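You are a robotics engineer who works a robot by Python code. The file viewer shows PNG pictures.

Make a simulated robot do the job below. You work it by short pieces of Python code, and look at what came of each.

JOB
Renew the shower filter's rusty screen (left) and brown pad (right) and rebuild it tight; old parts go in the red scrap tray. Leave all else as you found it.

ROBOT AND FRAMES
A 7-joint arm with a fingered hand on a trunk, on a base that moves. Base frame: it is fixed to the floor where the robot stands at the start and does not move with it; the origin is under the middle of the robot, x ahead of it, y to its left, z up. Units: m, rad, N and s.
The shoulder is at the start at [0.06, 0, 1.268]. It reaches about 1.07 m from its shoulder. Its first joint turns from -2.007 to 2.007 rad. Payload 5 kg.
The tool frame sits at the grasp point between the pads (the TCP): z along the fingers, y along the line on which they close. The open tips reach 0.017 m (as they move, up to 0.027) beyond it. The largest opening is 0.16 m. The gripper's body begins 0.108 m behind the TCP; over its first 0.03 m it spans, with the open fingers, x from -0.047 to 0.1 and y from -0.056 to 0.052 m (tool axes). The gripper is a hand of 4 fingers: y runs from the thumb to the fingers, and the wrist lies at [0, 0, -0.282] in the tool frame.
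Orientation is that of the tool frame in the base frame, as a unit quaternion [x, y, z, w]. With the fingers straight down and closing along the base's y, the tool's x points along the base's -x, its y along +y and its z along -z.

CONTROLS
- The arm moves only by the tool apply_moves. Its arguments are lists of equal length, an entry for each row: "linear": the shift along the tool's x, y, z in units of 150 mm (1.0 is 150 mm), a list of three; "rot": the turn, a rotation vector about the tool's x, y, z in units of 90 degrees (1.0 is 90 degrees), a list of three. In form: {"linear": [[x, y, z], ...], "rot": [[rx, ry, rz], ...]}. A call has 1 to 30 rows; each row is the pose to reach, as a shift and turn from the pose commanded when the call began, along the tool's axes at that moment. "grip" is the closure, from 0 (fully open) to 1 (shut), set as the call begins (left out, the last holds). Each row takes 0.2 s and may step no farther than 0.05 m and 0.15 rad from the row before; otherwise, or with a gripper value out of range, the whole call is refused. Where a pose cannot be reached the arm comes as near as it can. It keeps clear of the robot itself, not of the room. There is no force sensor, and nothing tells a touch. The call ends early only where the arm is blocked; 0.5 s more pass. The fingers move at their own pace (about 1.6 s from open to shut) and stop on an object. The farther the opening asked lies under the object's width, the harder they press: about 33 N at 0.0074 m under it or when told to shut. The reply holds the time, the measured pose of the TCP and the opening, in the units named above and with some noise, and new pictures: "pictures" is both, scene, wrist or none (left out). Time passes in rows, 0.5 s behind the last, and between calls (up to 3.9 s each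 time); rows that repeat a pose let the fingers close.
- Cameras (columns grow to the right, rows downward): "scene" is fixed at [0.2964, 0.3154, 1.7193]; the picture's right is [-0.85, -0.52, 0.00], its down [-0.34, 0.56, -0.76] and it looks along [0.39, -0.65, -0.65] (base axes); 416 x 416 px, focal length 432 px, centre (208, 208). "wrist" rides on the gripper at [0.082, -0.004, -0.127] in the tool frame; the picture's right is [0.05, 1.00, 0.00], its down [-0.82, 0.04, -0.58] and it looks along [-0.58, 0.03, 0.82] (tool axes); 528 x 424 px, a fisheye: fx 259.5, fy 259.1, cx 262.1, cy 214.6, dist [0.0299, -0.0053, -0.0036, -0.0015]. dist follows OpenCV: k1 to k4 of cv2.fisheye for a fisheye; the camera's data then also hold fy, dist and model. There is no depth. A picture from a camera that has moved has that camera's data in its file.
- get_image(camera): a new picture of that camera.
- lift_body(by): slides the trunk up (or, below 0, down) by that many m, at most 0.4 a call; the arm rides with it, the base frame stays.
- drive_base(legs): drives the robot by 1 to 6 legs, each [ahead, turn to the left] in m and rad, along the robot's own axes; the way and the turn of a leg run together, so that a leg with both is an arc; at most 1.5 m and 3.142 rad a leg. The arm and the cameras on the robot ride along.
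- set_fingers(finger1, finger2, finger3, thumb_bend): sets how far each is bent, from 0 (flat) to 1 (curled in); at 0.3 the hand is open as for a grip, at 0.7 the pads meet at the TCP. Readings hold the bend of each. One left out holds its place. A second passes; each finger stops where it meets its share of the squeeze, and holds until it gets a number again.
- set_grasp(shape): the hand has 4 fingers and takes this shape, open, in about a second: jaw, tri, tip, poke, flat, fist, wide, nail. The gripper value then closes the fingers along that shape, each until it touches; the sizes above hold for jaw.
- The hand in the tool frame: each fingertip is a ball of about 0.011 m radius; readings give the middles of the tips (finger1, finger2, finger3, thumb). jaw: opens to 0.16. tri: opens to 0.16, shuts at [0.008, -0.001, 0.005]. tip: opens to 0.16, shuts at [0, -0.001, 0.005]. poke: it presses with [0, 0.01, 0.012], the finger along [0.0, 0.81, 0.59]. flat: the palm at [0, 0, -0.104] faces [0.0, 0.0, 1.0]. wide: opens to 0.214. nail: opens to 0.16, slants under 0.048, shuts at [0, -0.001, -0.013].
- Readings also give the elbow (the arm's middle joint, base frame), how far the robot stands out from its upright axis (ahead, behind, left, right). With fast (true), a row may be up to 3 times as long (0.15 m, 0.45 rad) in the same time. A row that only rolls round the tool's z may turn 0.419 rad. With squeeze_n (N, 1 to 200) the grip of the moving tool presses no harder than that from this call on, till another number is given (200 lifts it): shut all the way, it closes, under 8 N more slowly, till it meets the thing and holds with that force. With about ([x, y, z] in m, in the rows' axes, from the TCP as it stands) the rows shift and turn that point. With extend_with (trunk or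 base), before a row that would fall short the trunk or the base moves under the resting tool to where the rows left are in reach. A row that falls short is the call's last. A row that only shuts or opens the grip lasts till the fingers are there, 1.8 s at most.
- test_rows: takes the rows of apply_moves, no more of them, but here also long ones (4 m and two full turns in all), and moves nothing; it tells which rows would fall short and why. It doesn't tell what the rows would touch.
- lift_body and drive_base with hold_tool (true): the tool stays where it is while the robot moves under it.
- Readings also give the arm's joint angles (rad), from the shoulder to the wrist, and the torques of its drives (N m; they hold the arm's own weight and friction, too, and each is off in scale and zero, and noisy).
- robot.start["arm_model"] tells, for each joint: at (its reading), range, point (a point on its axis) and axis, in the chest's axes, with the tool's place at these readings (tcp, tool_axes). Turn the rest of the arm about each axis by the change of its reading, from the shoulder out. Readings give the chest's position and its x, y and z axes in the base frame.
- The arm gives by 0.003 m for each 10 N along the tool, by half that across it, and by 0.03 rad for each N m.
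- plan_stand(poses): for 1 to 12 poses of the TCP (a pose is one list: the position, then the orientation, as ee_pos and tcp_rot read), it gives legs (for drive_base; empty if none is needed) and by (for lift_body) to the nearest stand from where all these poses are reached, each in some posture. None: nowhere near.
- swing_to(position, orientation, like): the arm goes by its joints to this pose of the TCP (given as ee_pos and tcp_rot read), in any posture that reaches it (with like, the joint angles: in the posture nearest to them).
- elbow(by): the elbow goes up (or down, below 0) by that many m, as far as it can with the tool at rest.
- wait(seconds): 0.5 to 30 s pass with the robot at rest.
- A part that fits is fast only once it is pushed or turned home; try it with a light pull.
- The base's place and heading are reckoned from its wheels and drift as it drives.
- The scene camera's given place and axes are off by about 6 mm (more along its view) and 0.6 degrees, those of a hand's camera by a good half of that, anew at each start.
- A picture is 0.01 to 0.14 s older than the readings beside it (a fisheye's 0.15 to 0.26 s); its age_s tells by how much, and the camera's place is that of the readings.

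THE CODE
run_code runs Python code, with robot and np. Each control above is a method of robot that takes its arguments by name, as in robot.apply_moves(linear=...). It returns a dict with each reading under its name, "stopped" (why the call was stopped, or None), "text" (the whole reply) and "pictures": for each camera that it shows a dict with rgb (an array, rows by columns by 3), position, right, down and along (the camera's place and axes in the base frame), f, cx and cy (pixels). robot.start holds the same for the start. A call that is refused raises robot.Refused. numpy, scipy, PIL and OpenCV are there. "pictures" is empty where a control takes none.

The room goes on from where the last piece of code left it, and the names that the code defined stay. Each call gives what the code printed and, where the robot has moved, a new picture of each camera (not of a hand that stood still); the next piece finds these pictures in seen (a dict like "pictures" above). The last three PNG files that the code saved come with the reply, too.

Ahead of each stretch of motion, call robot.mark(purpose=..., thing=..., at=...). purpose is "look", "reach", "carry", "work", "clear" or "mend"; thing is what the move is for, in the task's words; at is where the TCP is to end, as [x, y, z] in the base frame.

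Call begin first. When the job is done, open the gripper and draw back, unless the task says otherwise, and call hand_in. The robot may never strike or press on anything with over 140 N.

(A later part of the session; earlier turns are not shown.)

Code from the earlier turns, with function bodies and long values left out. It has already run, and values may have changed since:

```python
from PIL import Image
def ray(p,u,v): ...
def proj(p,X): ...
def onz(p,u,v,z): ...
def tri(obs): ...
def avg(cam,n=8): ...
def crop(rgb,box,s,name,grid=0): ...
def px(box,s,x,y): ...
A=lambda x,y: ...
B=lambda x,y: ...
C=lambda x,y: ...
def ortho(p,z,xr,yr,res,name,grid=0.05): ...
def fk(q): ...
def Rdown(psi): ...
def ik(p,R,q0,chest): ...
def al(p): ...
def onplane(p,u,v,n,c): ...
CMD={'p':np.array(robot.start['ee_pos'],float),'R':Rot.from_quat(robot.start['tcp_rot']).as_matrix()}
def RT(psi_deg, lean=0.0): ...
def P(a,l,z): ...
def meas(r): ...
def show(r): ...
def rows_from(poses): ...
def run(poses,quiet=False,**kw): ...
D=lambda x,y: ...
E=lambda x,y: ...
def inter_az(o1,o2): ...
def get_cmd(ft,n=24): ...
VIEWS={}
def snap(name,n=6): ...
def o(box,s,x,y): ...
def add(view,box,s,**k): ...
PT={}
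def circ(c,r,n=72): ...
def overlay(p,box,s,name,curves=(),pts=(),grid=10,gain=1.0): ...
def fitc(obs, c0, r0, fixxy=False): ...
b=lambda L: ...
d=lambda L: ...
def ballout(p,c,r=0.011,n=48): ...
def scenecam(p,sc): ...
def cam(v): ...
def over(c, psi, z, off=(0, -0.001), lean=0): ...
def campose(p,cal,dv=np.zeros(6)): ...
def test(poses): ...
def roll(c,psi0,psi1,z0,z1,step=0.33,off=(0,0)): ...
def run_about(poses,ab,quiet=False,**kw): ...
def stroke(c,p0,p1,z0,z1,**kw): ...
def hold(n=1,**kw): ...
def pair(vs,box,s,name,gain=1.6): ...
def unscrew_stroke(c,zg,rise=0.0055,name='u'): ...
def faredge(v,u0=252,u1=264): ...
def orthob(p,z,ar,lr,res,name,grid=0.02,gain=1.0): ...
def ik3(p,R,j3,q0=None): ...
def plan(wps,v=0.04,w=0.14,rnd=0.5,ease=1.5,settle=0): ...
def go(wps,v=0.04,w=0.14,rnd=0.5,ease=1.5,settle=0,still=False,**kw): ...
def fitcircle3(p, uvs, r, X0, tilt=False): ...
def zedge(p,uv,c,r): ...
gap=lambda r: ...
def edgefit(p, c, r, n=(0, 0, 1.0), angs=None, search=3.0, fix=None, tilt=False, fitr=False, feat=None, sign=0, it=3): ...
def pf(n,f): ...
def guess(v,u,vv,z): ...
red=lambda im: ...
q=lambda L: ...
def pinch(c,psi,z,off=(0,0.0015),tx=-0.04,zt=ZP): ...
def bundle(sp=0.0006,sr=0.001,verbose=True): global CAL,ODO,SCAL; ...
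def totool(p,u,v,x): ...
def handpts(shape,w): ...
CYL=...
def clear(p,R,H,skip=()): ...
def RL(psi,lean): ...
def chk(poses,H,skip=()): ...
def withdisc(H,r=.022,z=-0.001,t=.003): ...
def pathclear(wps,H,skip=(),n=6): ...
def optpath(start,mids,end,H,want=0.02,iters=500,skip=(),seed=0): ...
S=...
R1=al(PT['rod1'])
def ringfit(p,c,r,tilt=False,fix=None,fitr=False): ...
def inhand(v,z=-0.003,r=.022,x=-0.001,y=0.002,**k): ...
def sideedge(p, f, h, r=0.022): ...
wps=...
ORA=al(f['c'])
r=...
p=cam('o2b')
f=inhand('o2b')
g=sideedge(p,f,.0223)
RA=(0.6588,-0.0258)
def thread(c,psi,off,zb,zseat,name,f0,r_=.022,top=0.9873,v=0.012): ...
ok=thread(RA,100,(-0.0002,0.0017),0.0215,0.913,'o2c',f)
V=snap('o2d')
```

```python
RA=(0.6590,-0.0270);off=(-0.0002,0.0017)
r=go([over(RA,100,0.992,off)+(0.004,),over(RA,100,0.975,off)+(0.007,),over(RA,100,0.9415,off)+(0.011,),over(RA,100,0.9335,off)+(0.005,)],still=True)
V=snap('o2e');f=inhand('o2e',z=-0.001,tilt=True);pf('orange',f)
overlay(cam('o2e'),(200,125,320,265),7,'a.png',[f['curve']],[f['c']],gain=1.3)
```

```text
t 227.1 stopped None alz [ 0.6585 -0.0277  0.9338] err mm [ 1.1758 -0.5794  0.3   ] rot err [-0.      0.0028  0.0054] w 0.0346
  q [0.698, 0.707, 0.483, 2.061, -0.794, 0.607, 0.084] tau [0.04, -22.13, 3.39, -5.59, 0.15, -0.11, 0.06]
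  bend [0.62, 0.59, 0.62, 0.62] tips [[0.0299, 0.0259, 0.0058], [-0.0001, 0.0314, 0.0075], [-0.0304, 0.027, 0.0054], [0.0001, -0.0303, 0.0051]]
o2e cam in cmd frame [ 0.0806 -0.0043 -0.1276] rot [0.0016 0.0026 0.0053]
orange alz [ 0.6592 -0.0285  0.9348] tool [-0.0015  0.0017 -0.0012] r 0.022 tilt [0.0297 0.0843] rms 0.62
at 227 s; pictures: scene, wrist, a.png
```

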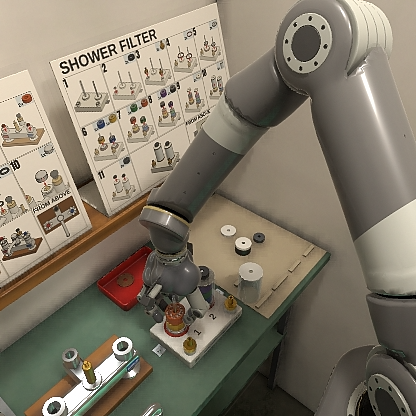

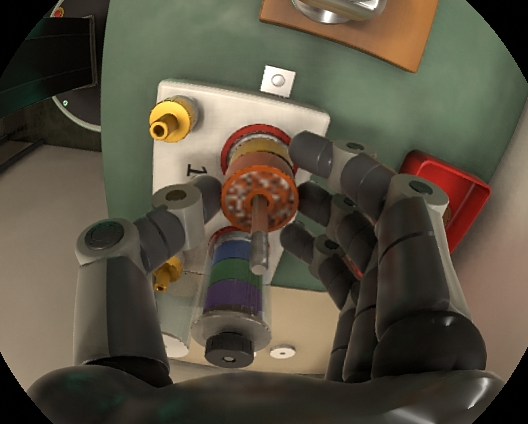

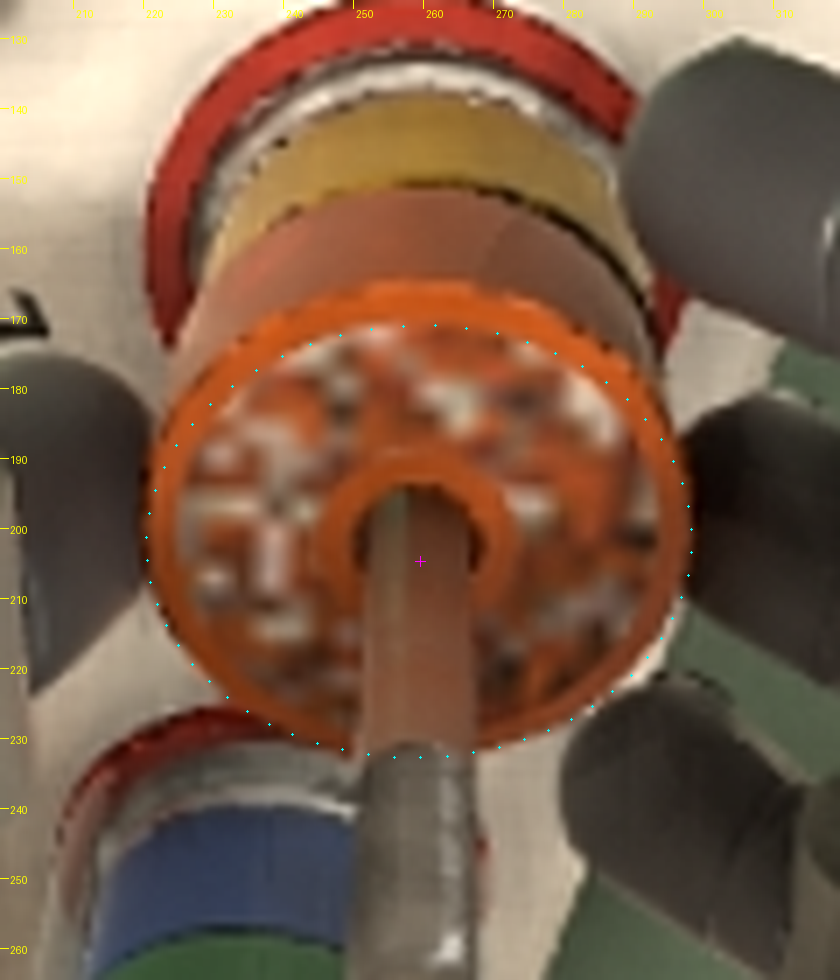

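```python
crop(V['rgb']*1.3,(240,245,280,285),14,'c.png',5)
robot.mark(purpose='clear',thing='orange cartridge',at=P(*RA,1.0).tolist())
r=hold(1,grip=0.62,quiet=True);V=snap('o2f')
BLK=al(edgefit(cam('o2a'),guess('o2a',262,250,.8805),.0218,fix='z',search=6)['c']);print(BLK)
robot.mark(purpose='reach',thing='black cartridge with the white pad',at=P(BLK[0],BLK[1],0.8725).tolist())
wps=[over(RA,99,1.005,(0,0.001))+(0.03,),(P(.66,-.06,1.03),RT(96)),(P(.682,-.21,1.03),RT(90)),(P(.692,-.31,.985),RT(90)),over(BLK,90,0.915,(0,0.0005))+(0.03,)]
r=go(wps,settle=1,still=True);V=snap('k2a');p=cam('k2a')
f=edgefit(p,P(BLK[0],BLK[1],.8805),.0218,fix='z',search=6);f=edgefit(p,f['c'],.0218,fix='z',fitr=True);pf('pad',f)
g=edgefit(p,f['c']-[0,0,.0293],.022,angs=np.arange(-50,51,5),fix='z',search=4);pf('black bottom',g)
overlay(p,(205,115,315,225),8,'a.png',[f['curve'],g['curve']],[f['c']],gain=1.2)
crop(VIEWS['o2f']['rgb']*1.3,(200,125,320,285),6,'b.png',10)
```

```text
o2f cam in cmd frame [ 0.0809 -0.0042 -0.1279] rot [0.0009 0.0022 0.0048]
[ 0.6966 -0.3344  0.8805]
t 232.0 stopped None alz [ 0.6964 -0.3337  0.9145] err mm [ 0.2399  0.7129 -0.5   ] rot err [-0.0013  0.0015  0.0007] w 0.0599
  q [1.084, 0.981, 0.438, 1.506, -0.764, 0.904, -0.517] tau [0.0, -28.96, 4.2, -7.78, 0.07, -0.08, 0.17]
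  bend [0.55, 0.55, 0.55, 0.55] tips [[0.0304, 0.0405, 0.0064], [-0.0001, 0.0419, 0.0078], [-0.0302, 0.0412, 0.0053], [-0.0008, -0.0432, 0.0033]]
k2a cam in cmd frame [ 0.0822 -0.0052 -0.1288] rot [0.001  0.0018 0.0011]
pad alz [ 0.6971 -0.3327  0.8805] tool [0.0017 0.0011 0.0347] r 0.0224 tilt [0. 0.] rms 0.39
black bottom alz [ 0.6976 -0.3329  0.8512] tool [0.0015 0.0017 0.064 ] r 0.022 tilt [0. 0.] rms 0.15
at 232 s; pictures: scene, wrist, c.png, a.png, b.png
```

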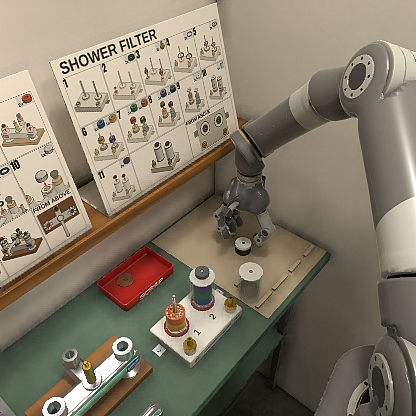

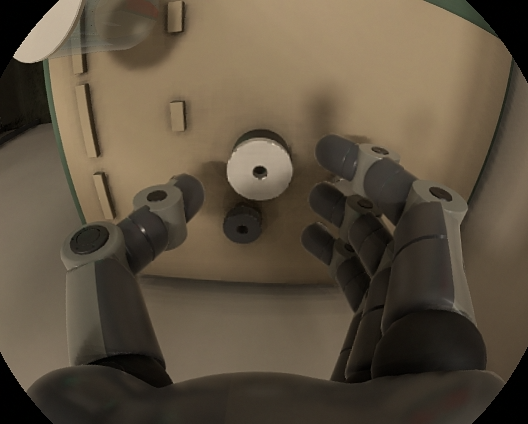

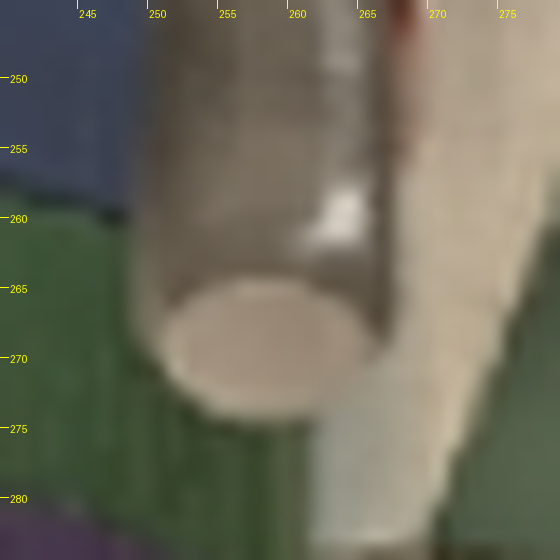

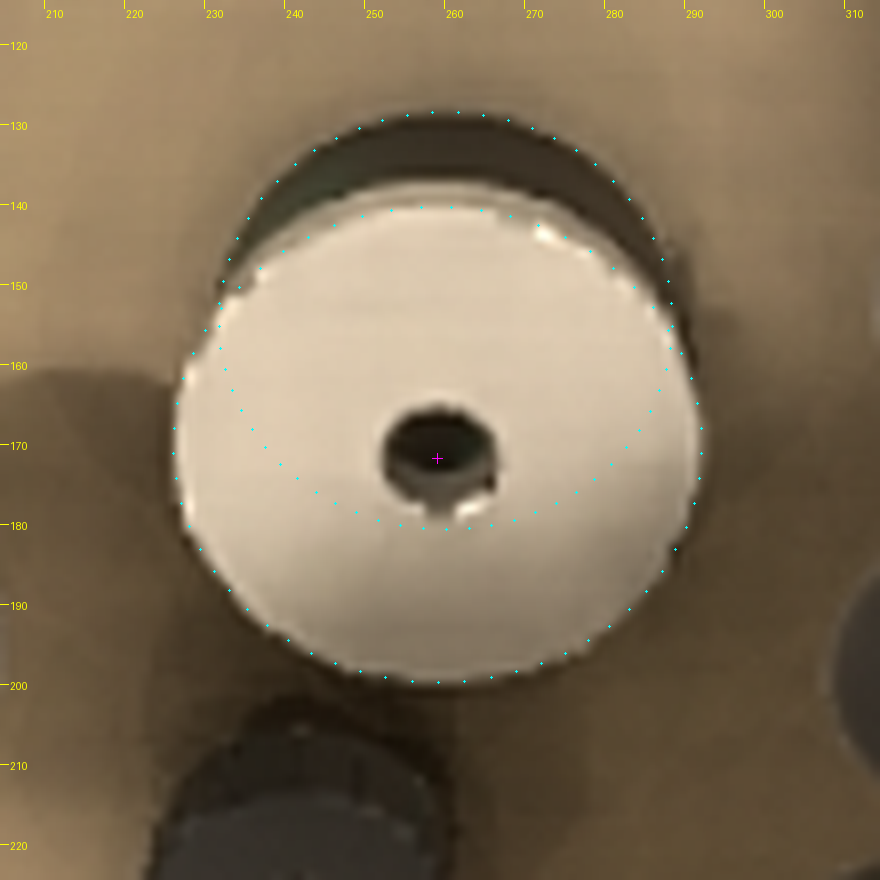

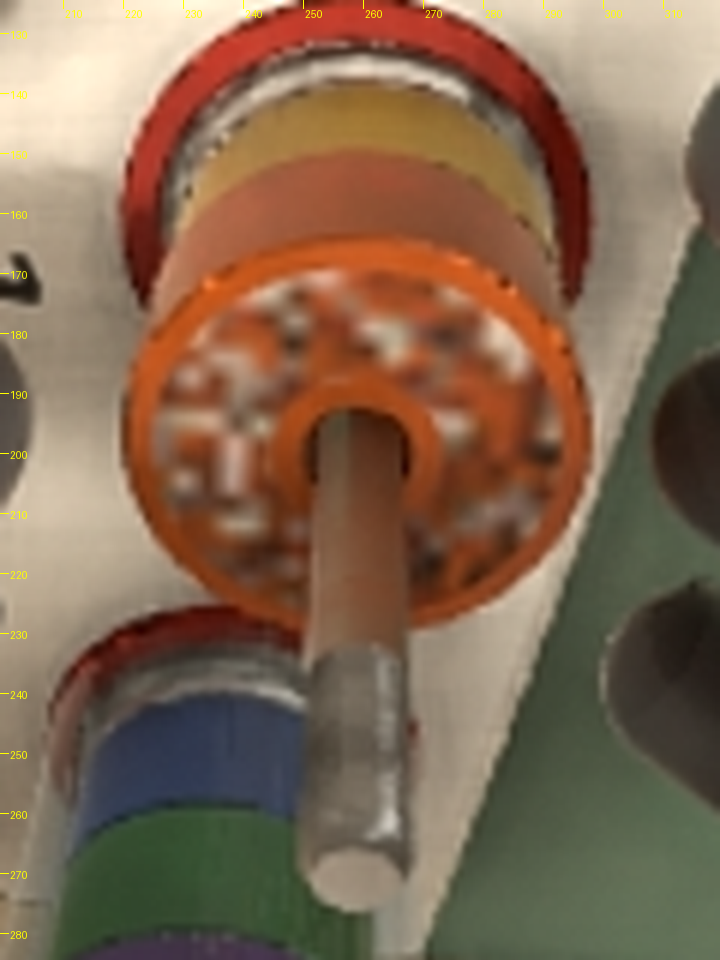

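```python
ims=[]
for v,(u,w) in(('y2e',(259,321)),('s2i',(251,288)),('s2g',(243,207)),('o2f',(259,271))):
    box=(u-15,w-15,u+15,w+15);p=cam(v)
    overlay(p,box,12,'a.png',[circ(PT['rod1'],.003,16)],[PT['rod1']],gain=1.5,grid=5);ims.append(Image.open('a.png').copy())
im=Image.new('RGB',(1440,360))
for i,x in enumerate(ims): im.paste(x,(360*i,0))
im.save('a.png')
```

```text
at 232 s; pictures: a.png
```

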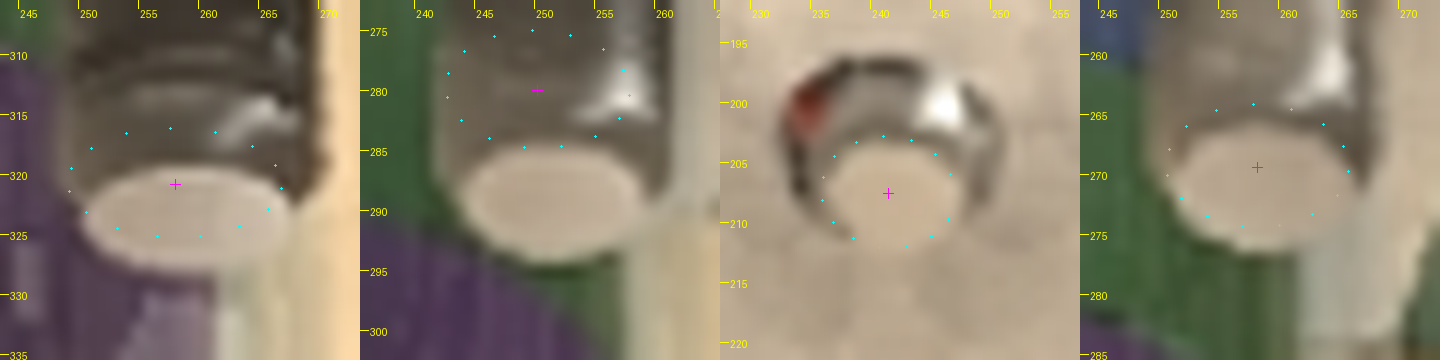

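```python
obs=[('y2e',259.2,323.8),('o2f',258.9,271.2),('s2g',241.8,207.9),('s2f',243.3,198.9)]
X,e=tri([(cam(v),u,w) for v,u,w in obs]);print(al(X),np.array(e)*1000)
for v,u,w in obs: print(v,al(onz(cam(v),u,w,0.988)))
for v in('y2e','o2f','s2h','s1l','s1m'):
    p=cam(v);g=edgefit(p,np.r_[PT['rod1'][:2],.881],.0295,angs=np.arange(-70,71,5),fix='z',search=4,feat=lambda im:im[...,1]);pf(v+' oring',g)
```

```text
[ 0.6585 -0.0246  0.9885] [0.0735 0.1058 0.3591 0.3779]
y2e [ 0.6588 -0.0256  0.988 ]
o2f [ 0.6585 -0.0251  0.988 ]
s2g [ 0.6584 -0.0246  0.988 ]
s2f [ 0.6588 -0.0253  0.988 ]
y2e oring alz [ 0.658  -0.0265  0.881 ] tool [-0.0004  0.001   0.0296] r 0.0295 tilt [0. 0.] rms 0.3
o2f oring alz [ 0.658  -0.0264  0.881 ] tool [0.0007 0.0009 0.0526] r 0.0295 tilt [0. 0.] rms 0.31
s2h oring alz [ 0.6581 -0.026   0.881 ] tool [-0.0003 -0.0084  0.0105] r 0.0295 tilt [0. 0.] rms 0.34
s1l oring alz [ 0.6581 -0.0259  0.881 ] tool [-0.0008 -0.0012  0.0071] r 0.0295 tilt [0. 0.] rms 0.39
s1m oring alz [ 0.6582 -0.0263  0.881 ] tool [-0.0011 -0.0013  0.0071] r 0.0295 tilt [0. 0.] rms 0.34
at 232 s; pictures: none, as the robot has not moved
```

```python
BLK=(0.6974,-0.3332);RA=(0.6586,-0.0252)
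r=go([over(BLK,90,0.8728,(0,0.0008))],v=0.018,quiet=True)
robot.mark(purpose='carry',thing='black cartridge with the white pad',at=P(*RA,0.957).tolist())
r=hold(1,grip=0.79);print(gap(r))
OH=(0,0.0017)
poses=plan([over(BLK,90,0.96,(0,0.0008))+(0.022,),(P(.688,-.26,1.02),RT(92)),(P(.665,-.10,1.045),RT(97)),over(RA,100,1.035,OH)+(0.02,),over(RA,100,1.016,OH)+(0.007,)],v=0.032,ease=2,settle=1)
r=run(poses+[poses[-1]]*2)
V=snap('k2b');p=cam('k2b');f=inhand('k2b',z=-0.007,r=.0222);pf('pad free',f);f=inhand('k2b',z=-0.007,r=.0222,fix='z',fitr=True);pf('pad',f);g=sideedge(p,f,.0293);pf('bottom',g);pf('tilt',inhand('k2b',z=-0.007,r=.0222,tilt=True))
def oring(v,c):
    g=edgefit(cam(v),P(c[0],c[1],.881),.0295,angs=np.arange(-70,71,5),fix='z',search=4,feat=lambda im:im[...,1]);pf(v+' oring',g);return g
o_=oring('k2b',RA)
overlay(p,(205,95,315,250),7,'a.png',[f['curve'],g['curve'],o_['curve']],[f['c']],gain=1.3)
```

```text
t 234.2 stopped None alz [ 0.6971 -0.3345  0.8744] err mm [ 0.4961 -1.2923  1.6   ] rot err [-0.0028  0.0002  0.0007] w 0.0352
  q [1.061, 1.056, 0.408, 1.477, -0.768, 0.841, -0.485] tau [0.13, -29.45, 4.84, -7.63, 0.18, -0.33, 0.09]
  bend [0.66, 0.57, 0.68, 0.62] tips [[0.0299, 0.0201, 0.0025], [-0.0006, 0.0365, 0.0074], [-0.0302, 0.0181, 0.0023], [0.0, -0.0241, 0.0017]]
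0.0386
t 239.5 stopped None alz [ 0.6563 -0.025   1.015 ] err mm [-0.6017  0.5192 -1.    ] rot err [0.0014 0.0014 0.0026] w 0.0351
  q [0.805, 0.543, 0.62, 2.07, -0.702, 0.789, -0.079] tau [0.27, -19.44, 3.9, -7.85, 0.15, -0.08, 0.14]
  bend [0.63, 0.59, 0.63, 0.62] tips [[0.0302, 0.0259, 0.0064], [0.0001, 0.0326, 0.0052], [-0.0296, 0.0263, 0.0047], [0.0011, -0.0297, 0.004]]
k2b cam in cmd frame [ 0.0827 -0.0033 -0.1275] rot [0.0033 0.0015 0.0038]
pad free alz [ 0.6577 -0.0225  1.0255] tool [ 0.0028  0.0013 -0.0095] r 0.0222 tilt [0. 0.] rms 0.58
pad alz [ 0.6581 -0.0241  1.0231] tool [ 0.0011  0.0013 -0.007 ] r 0.0227 tilt [0. 0.] rms 0.59
bottom alz [ 0.6587 -0.0243  0.9938] tool [0.0008 0.0019 0.0223] r 0.022 tilt [0. 0.] rms 0.18
tilt alz [ 0.658  -0.0234  1.024 ] tool [ 0.0018  0.0014 -0.0079] r 0.0222 tilt [ 0.0027 -0.0486] rms 0.39
k2b oring alz [ 0.6581 -0.0269  0.881 ] tool [-0.0017  0.001   0.1351] r 0.0295 tilt [0. 0.] rms 0.27
at 240 s; pictures: scene, wrist, a.png
```

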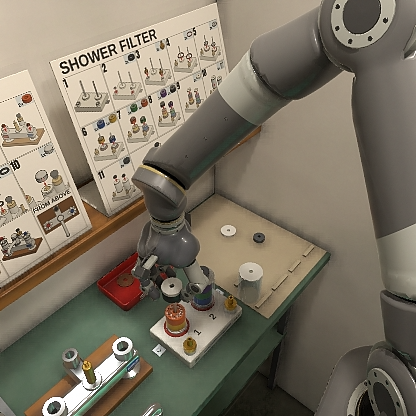

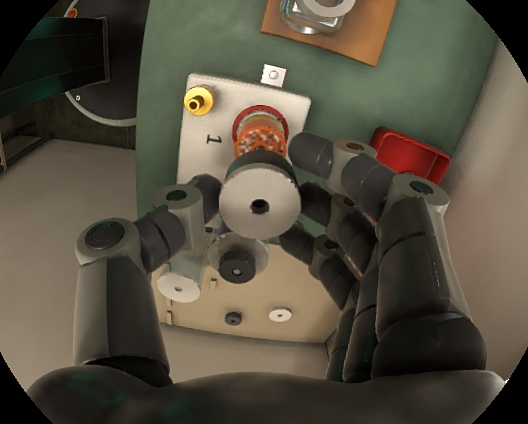

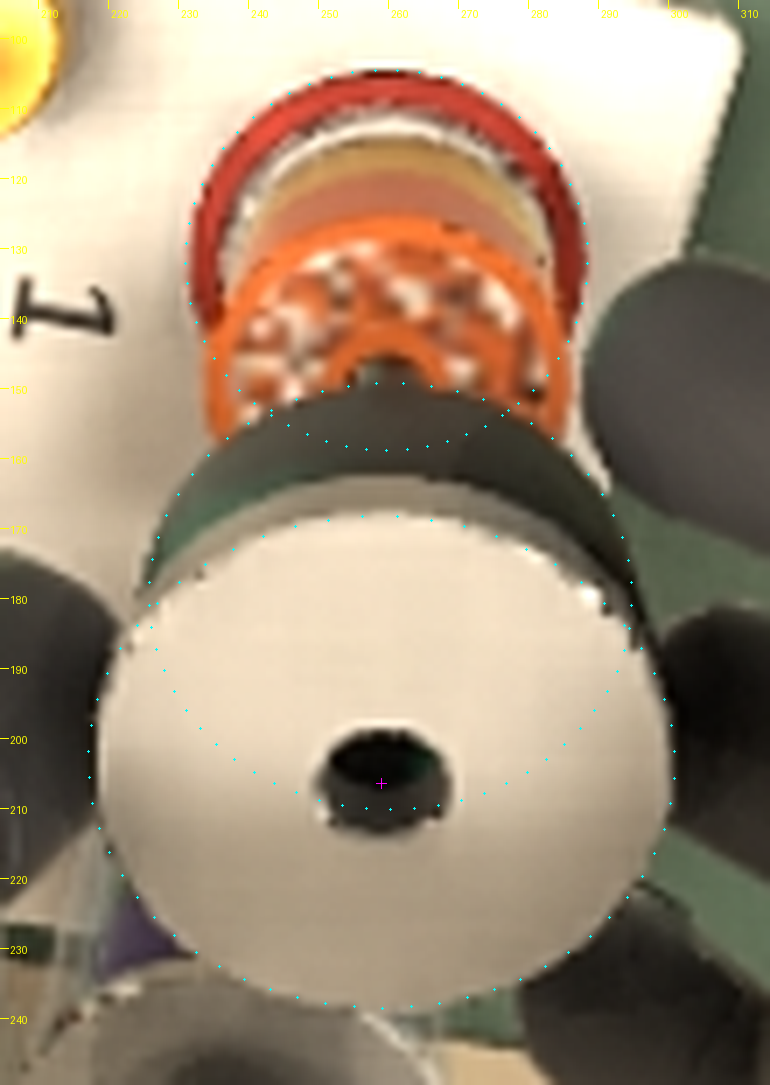

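```python
RB=(0.6588,-0.0270)
r=go([over(RB,100,1.0135,OH)+(0.002,),over(RB,100,1.0,OH)+(0.004,)],still=True,quiet=True);Va=snap('k2c');f1=inhand('k2c',z=-0.0078,x=.0015,r=.0222,tilt=True);pf('entered',f1)
if abs(f1['tool'][2]+.0079)<.003 and np.abs(f1['tilt']).max()<.15:
    r=go([over(RB,100,0.976,OH)],v=0.004,still=True);Vb=snap('k2d');f2=inhand('k2d',z=-0.0078,x=.0015,r=.0222,tilt=True);pf('through',f2)
    pair([Va,Vb],(205,125,315,250),6,'a.png',1.2)
else: crop(Va['rgb']*1.2,(205,125,315,250),7,'a.png',10)
```

```text
k2c cam in cmd frame [ 0.0821 -0.0034 -0.1281] rot [0.0033 0.0014 0.0031]
entered alz [ 0.6585 -0.0249  1.0082] tool [ 0.0021  0.0017 -0.0081] r 0.0222 tilt [ 0.025  -0.0644] rms 0.44
t 243.9 stopped None alz [ 0.657  -0.0289  0.9756] err mm [-0.0854 -1.6174 -0.4   ] rot err [0.0014 0.0014 0.0026] w 0.034
  q [0.752, 0.621, 0.55, 2.07, -0.744, 0.7, -0.005] tau [0.24, -19.82, 3.73, -7.32, 0.21, -0.04, 0.11]
  bend [0.63, 0.59, 0.63, 0.62] tips [[0.0297, 0.0248, 0.0061], [-0.0002, 0.0319, 0.0066], [-0.0301, 0.0252, 0.0062], [0.0011, -0.0297, 0.004]]
k2d cam in cmd frame [ 0.0814 -0.0037 -0.1282] rot [0.0021 0.001  0.0032]
through alz [ 0.6596 -0.0262  0.9835] tool [ 0.0008  0.0027 -0.0074] r 0.0222 tilt [ 0.0234 -0.0456] rms 0.39
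at 244 s; pictures: scene, wrist, a.png
```

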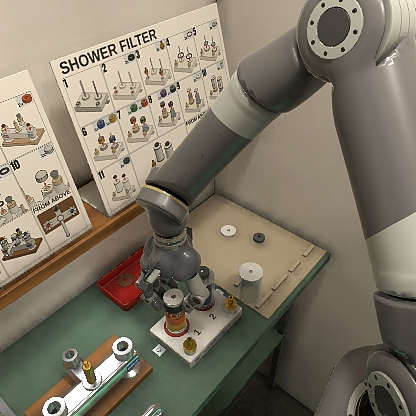

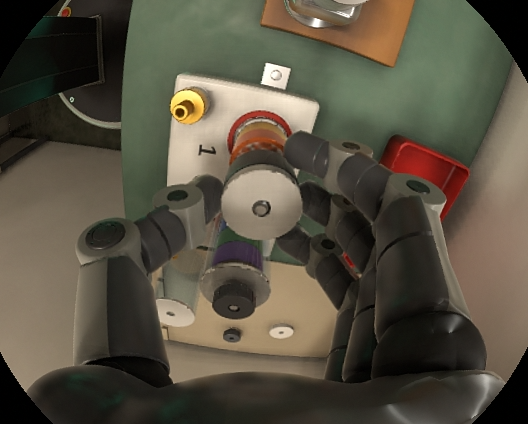

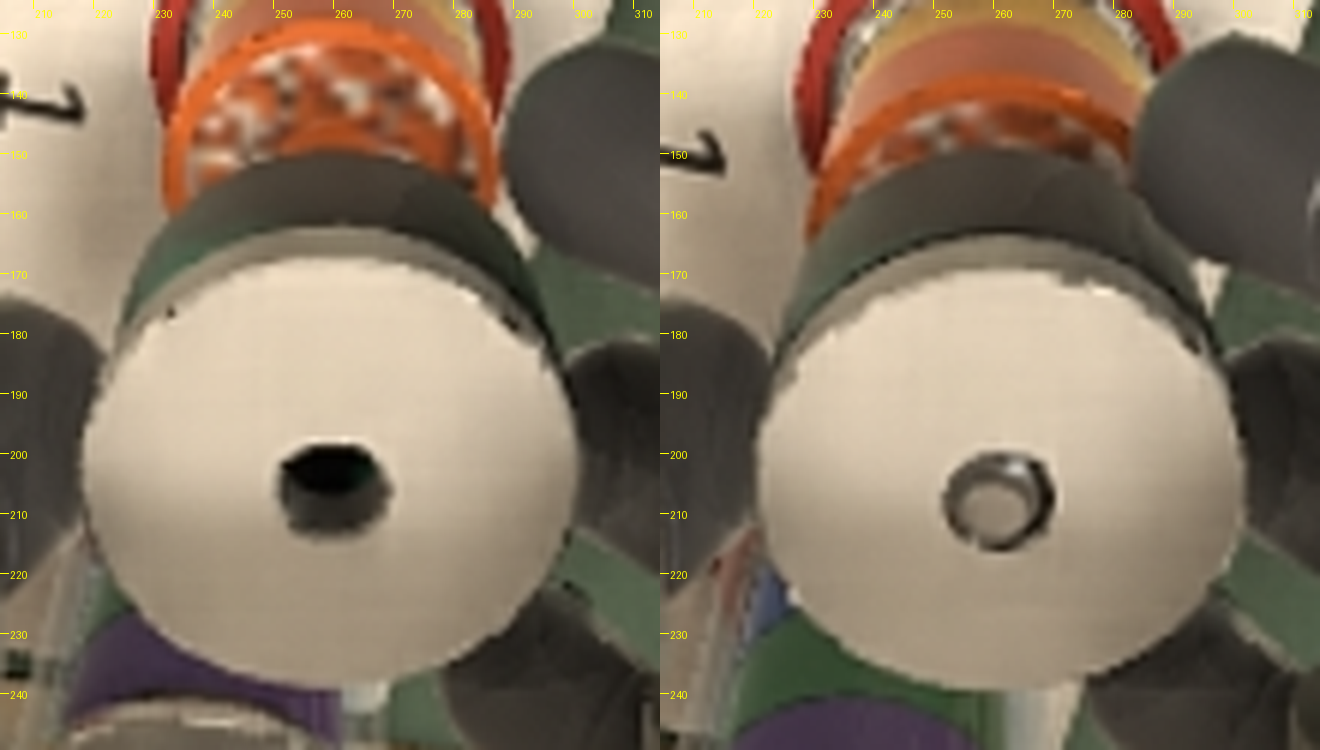

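```python
r=go([over(RB,100,0.962,OH),over(RB,100,0.956,OH)+(0.004,)],v=0.009)
robot.mark(purpose='clear',thing='black cartridge with the white pad',at=P(*RB,1.0).tolist())
r=hold(1,grip=0.60,quiet=True);Va=snap('k2e');f=inhand('k2e',z=-0.008,r=.0222,tilt=True);pf('pad seated',f)
X,e=tri([(cam('S'),)+px((150,230),8,807,331),(cam('y2a'),76,120)]);print(al(X),e);BW=al(X)
robot.mark(purpose='reach',thing='left bowl',at=P(BW[0],BW[1],0.932).tolist())
poses=plan([over(RB,99,1.008,OH)+(0.03,),(P(.652,-.06,1.03),RT(97)),(P(.612,-.18,1.025),RT(92)),over(BW,90,0.975,(0,0.001))+(0.02,)],settle=1)
chk(poses,handpts('jaw',0.08));r=run(poses+[poses[-1]]*2,grip=0.5);V=snap('b2a');p=cam('b2a')
f=edgefit(p,P(*BW),.028,fix='z',search=6);f=edgefit(p,f['c'],.028);pf('lid',f)
overlay(p,(195,95,325,245),7,'a.png',[f['curve']],[f['c']],gain=1.2)
crop(Va['rgb']*1.2,(205,115,315,250),7,'b.png',10)
```

```text
t 245.4 stopped None alz [ 0.6577 -0.0266  0.9555] err mm [ 0.563   0.7106 -0.5   ] rot err [0.0014 0.0014 0.0026] w 0.0344
  q [0.723, 0.658, 0.517, 2.07, -0.764, 0.654, 0.035] tau [0.1, -21.02, 4.25, -5.4, 0.44, -0.07, 0.17]
  bend [0.63, 0.59, 0.63, 0.62] tips [[0.0297, 0.0248, 0.0061], [-0.0002, 0.0319, 0.0066], [-0.0301, 0.0252, 0.0062], [0.0011, -0.0297, 0.004]]
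k2e cam in cmd frame [ 0.0825 -0.0048 -0.1277] rot [0.0032 0.0021 0.0051]
pad seated alz [ 0.6588 -0.0272  0.9633] tool [-0.0003  0.0018 -0.0072] r 0.0222 tilt [-0.0105 -0.0231] rms 0.45
[ 0.5952 -0.2185  0.9403] [0.0004415147065159599, 0.0004415147065160199]
rows 12 min clearances [(0.0184, 'nut2', 'finger', 7), (0.0197, 'nut2', 'finger', 6), (0.0214, 'bowlmat', 'finger', 11), (0.0219, 'nut2', 'finger', 5)]
t 249.7 stopped None alz [ 0.5934 -0.2165  0.9754] err mm [-0.7955  2.0673  0.4   ] rot err [-0.0028  0.0002 -0.0064] w 0.0794
  q [1.141, 0.616, 0.501, 2.058, -0.695, 0.686, -0.305] tau [0.33, -20.36, 2.98, -7.34, 0.06, -0.1, 0.08]
  bend [0.5, 0.5, 0.5, 0.5] tips [[0.0305, 0.0499, 0.0062], [0.0, 0.05, 0.0062], [-0.0293, 0.0509, 0.0058], [0.0007, -0.0529, 0.0037]]
b2a cam in cmd frame [ 0.0826 -0.0059 -0.1281] rot [-0.0009  0.0019 -0.0031]
lid alz [ 0.5954 -0.2178  0.944 ] tool [0.0006 0.0014 0.0311] r 0.028 tilt [0. 0.] rms 0.41
at 250 s; pictures: scene, wrist, a.png, b.png
```

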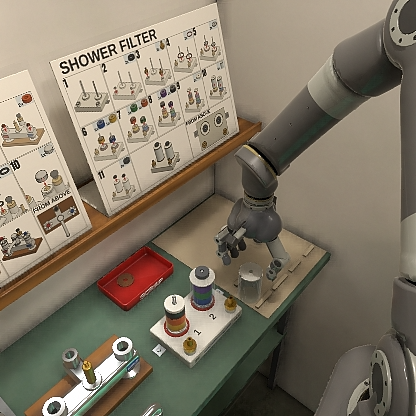

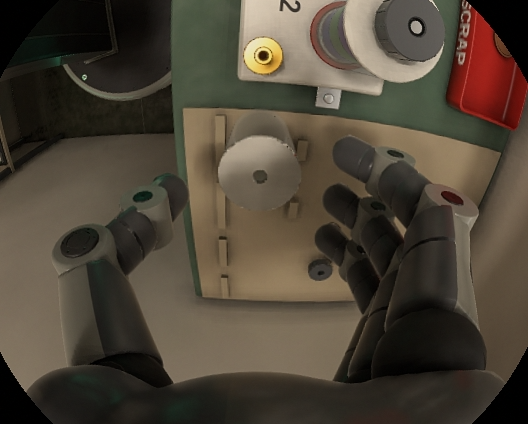

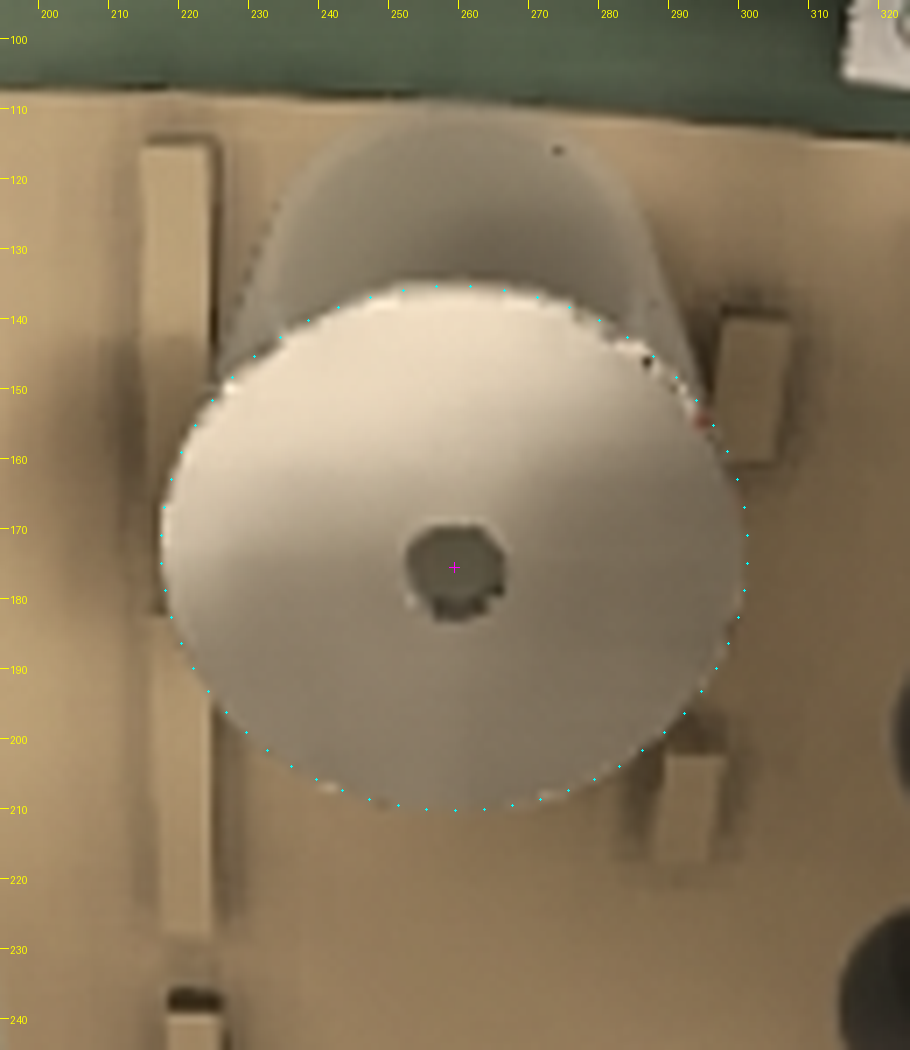

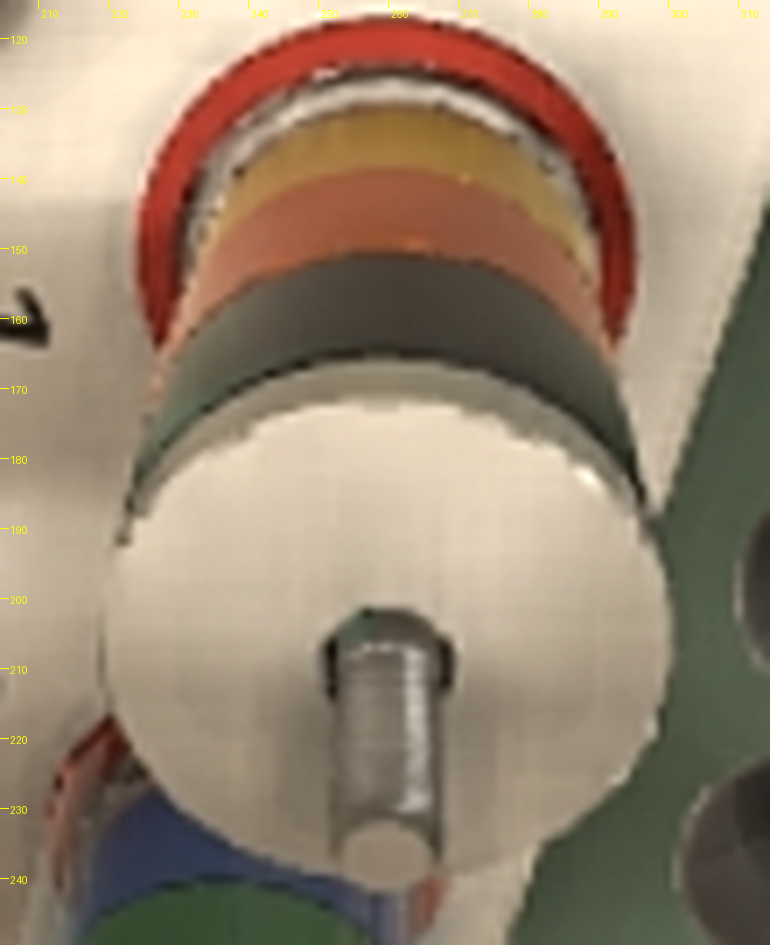

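```python
BW=(0.5953,-0.2187)
r=go([over(BW,90,0.932,(0,0.001))],v=0.018,quiet=True,grip=0.56)
robot.mark(purpose='carry',thing='left bowl',at=P(*RA,0.963).tolist())
r=hold(3,grip=0.72,squeeze_n=15);print(gap(r));Va=snap('b2b')
r=go([over(BW,90,0.957,(0,0.001))],v=0.008,still=True);print(gap(r));Vb=snap('b2c');p=cam('b2c')
f=inhand('b2c',z=-0.009,r=.028,x=0,y=.001);pf('lid',f);pf('tilt',inhand('b2c',z=-0.009,r=.028,x=0,y=.001,tilt=True))
overlay(p,(190,95,330,255),6.5,'a.png',[f['curve'],circ(f['c']-[0,0,.089],.028)],[f['c']],gain=1.2)
```

```text
t 252.5 stopped None alz [ 0.595  -0.2194  0.9326] err mm [ 0.7001 -0.6738  0.6   ] rot err [-0.0013  0.0015 -0.0064] w 0.0464
  q [1.084, 0.703, 0.429, 2.047, -0.73, 0.592, -0.23] tau [0.45, -21.71, 3.19, -6.46, 0.15, -0.18, -0.01]
  bend [0.62, 0.55, 0.62, 0.58] tips [[0.0301, 0.0271, 0.006], [0.0004, 0.0392, 0.0072], [-0.0297, 0.0268, 0.0047], [-0.0007, -0.0334, 0.0029]]
0.0506
b2b cam in cmd frame [ 0.0814 -0.0049 -0.1286] rot [ 0.0001  0.0009 -0.0022]
t 254.2 stopped None alz [ 0.5944 -0.2188  0.9555] err mm [ 0.098  -0.0594 -1.5   ] rot err [ 0.0002  0.0028 -0.0021] w 0.0464
  q [1.112, 0.651, 0.464, 2.054, -0.703, 0.642, -0.279] tau [0.33, -21.07, 3.51, -6.92, 0.13, -0.05, 0.1]
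  bend [0.6, 0.55, 0.6, 0.58] tips [[0.0307, 0.0311, 0.006], [0.0004, 0.0392, 0.0072], [-0.0301, 0.0308, 0.006], [-0.0006, -0.0354, 0.0036]]
0.0526
b2c cam in cmd frame [ 0.0817 -0.0066 -0.1271] rot [ 0.0009  0.0018 -0.003 ]
lid alz [ 0.5969 -0.2177  0.9671] tool [ 0.001   0.0029 -0.0101] r 0.028 tilt [0. 0.] rms 0.53
tilt alz [ 0.597  -0.2173  0.9667] tool [ 0.0014  0.003  -0.0097] r 0.028 tilt [ 0.0176 -0.0549] rms 0.52
at 254 s; pictures: scene, wrist, a.png
```

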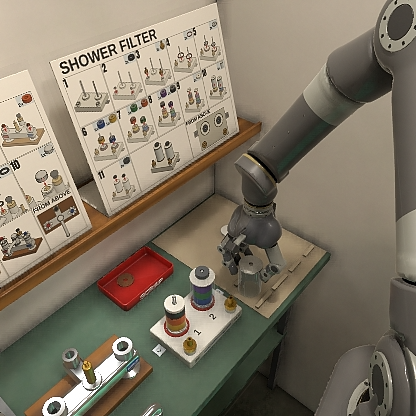

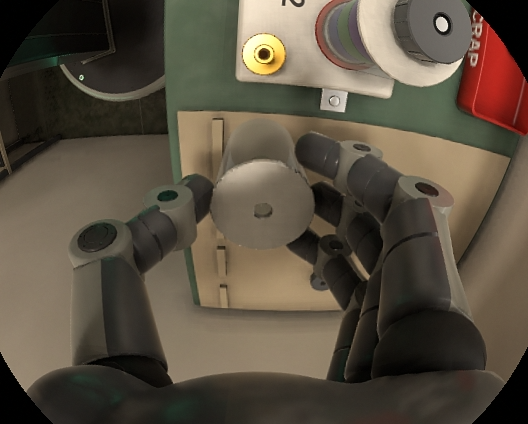

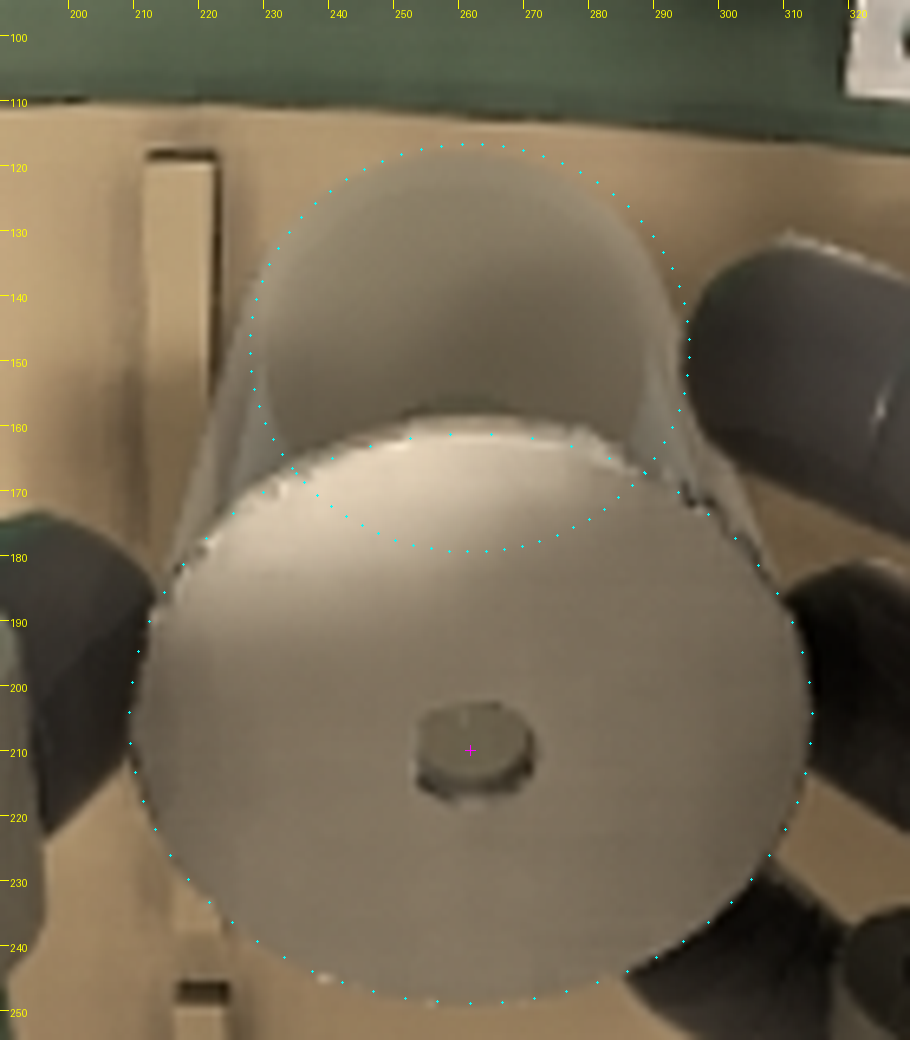

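```python
def bowlrim(v,top):
    p=cam(v);g=edgefit(p,top-[0,0,.089],.0245,angs=list(range(-100,-34,4))+list(range(36,101,4)),fix='z',search=4,sign=1)
    h=edgefit(p,top-[0,0,.089],.028,angs=np.arange(-50,51,4),fix='z',search=3,feat=lambda im:im[...,0]-im[...,2],sign=1)
    return g,h
fa=edgefit(cam('b2a'),P(.5953,-.219,.941),.028,fix='z',fitr=True);pf('lid mat',fa)
g,h=bowlrim('b2a',fa['c']);pf('inner',g);pf('outer',h)
overlay(cam('b2a'),(215,100,305,165),8,'b.png',[g['curve'],h['curve']],gain=1.3)
fb=inhand('b2c',z=-0.009,r=fa['r'],x=0,y=.002);pf('lid held',fb)
g,h=bowlrim('b2c',fb['c']);pf('inner',g);pf('outer',h)
overlay(cam('b2c'),(215,105,305,170),8,'a.png',[g['curve'],h['curve']],gain=1.3)
```

```text
lid mat alz [ 0.5955 -0.2193  0.941 ] tool [-0.0009  0.0014  0.0341] r 0.0286 tilt [0. 0.] rms 0.42
inner alz [ 0.595  -0.2197  0.852 ] tool [-0.0013  0.001   0.1231] r 0.0245 tilt [0. 0.] rms 0.34
outer alz [ 0.5951 -0.22    0.852 ] tool [-0.0016  0.0011  0.1231] r 0.028 tilt [0. 0.] rms 0.32
lid held alz [ 0.597  -0.2193  0.9648] tool [-0.0005  0.003  -0.0078] r 0.0286 tilt [0. 0.] rms 0.53
inner alz [ 0.5953 -0.2195  0.8758] tool [-0.0008  0.0014  0.0812] r 0.0245 tilt [0. 0.] rms 0.42
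outer alz [ 0.5954 -0.2193  0.8758] tool [-0.0006  0.0015  0.0812] r 0.028 tilt [0. 0.] rms 0.14
at 254 s; pictures: b.png, a.png
```

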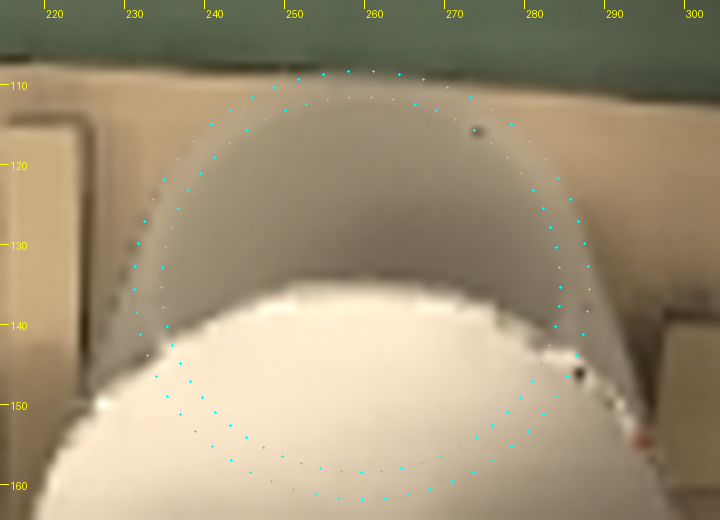

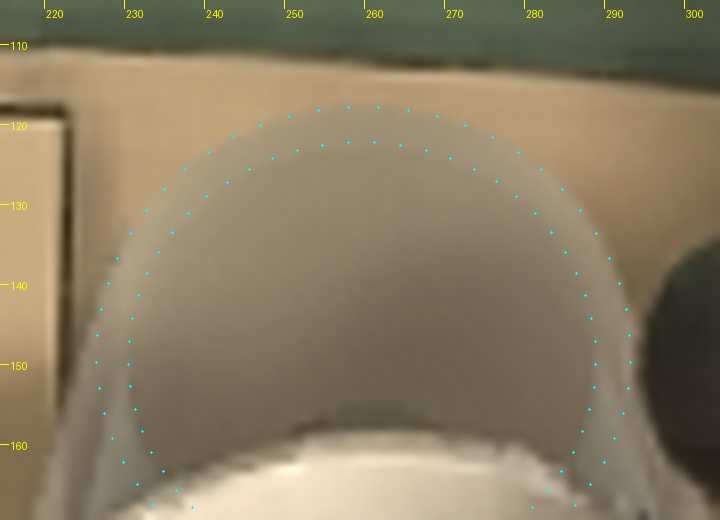

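```python
def bowlpose(c,psi,zl,off=(-0.0003,0.003),tx=-0.0135,zt=-0.008): return pinch(c,psi,zl,off,tx,zt)
RC=(0.6586,-0.0258)
poses=plan([bowlpose(BW,90,1.06)+(0.025,),bowlpose((.61,-.19),92,1.102),bowlpose((.652,-.055),98,1.105),bowlpose(RC,100,1.092)+(0.015,),bowlpose(RC,100,1.06)+(0.009,)],v=0.03,ease=2,settle=1,rnd=0.4)
c=chk(poses,handpts('jaw',0.056));assert c>0.008
r=run(poses+[poses[-1]]*2);V=snap('b2d');p=cam('b2d')
fb=inhand('b2d',z=-0.008,r=.0286,x=0,y=.003);pf('lid held',fb);o_=oring('b2d',RA)
overlay(p,(205,85,315,255),6,'a.png',[fb['curve'],circ(fb['c']-[0,0,.089],.028),o_['curve']],[fb['c']],gain=1.2)
crop(V['rgb']*1.3,(215,90,305,175),11,'b.png',10)
S=avg('scene',8);crop(S['rgb']*1.2,(140,255,220,345),11,'c.png',10)
```

```text
rows 19 min clearances [(0.0027, 'bowlmat', 'finger', 0), (0.014, 'bowlmat', 'finger', 1), (0.0227, 'shelf', 'finger', 13), (0.0238, 'shelf', 'finger', 14)]
Traceback (most recent call last):
  File "code94", line 5, in <module>
    c=chk(poses,handpts('jaw',0.056));assert c>0.008
                                             ^^^^^^^
AssertionError
at 254 s; pictures: none, as the robot has not moved
```

```python
for k in('bowlmat','stack','black'): CYL.pop(k)
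CYL['col1']=(RA[0],RA[1],.023,.964)
c=chk(poses,handpts('jaw',0.056));assert c>0.008
r=run(poses+[poses[-1]]*2);V=snap('b2d');p=cam('b2d')
fb=inhand('b2d',z=-0.008,r=.0286,x=0,y=.003);pf('lid held',fb);o_=oring('b2d',RA)
overlay(p,(205,85,315,255),6,'a.png',[fb['curve'],circ(fb['c']-[0,0,.089],.028),o_['curve']],[fb['c']],gain=1.2)
crop(V['rgb']*1.3,(215,90,305,175),11,'b.png',10)
S=avg('scene',8);crop(S['rgb']*1.2,(140,255,220,345),11,'c.png',10)
```

```text
rows 19 min clearances [(0.0227, 'shelf', 'finger', 13), (0.0238, 'shelf', 'finger', 14), (0.0241, 'shelf', 'finger', 12), (0.0274, 'shelf', 'finger', 15)]
t 258.9 stopped None alz [ 0.6558 -0.0253  1.0518] err mm [ 0.0621  0.7404 -0.1602] rot err [-0.0021  0.0041  0.0026] w 0.047
  q [0.869, 0.468, 0.686, 2.075, -0.656, 0.848, -0.148] tau [0.26, -17.72, 3.2, -9.0, 0.22, -0.06, 0.11]
  bend [0.6, 0.56, 0.6, 0.58] tips [[0.0295, 0.0299, 0.0058], [-0.0004, 0.0392, 0.0072], [-0.0297, 0.0299, 0.0063], [0.0001, -0.0373, 0.0042]]
b2d cam in cmd frame [ 0.0816 -0.0047 -0.1288] rot [0.0005 0.0014 0.0026]
lid held alz [ 0.6571 -0.0262  1.0608] tool [-0.0004  0.0016 -0.0085] r 0.0286 tilt [0. 0.] rms 0.54
b2d oring alz [ 0.658 -0.028  0.881] tool [-0.0023 -0.0002  0.1712] r 0.0295 tilt [0. 0.] rms 0.21
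at 259 s; pictures: scene, wrist, a.png, b.png, c.png
```

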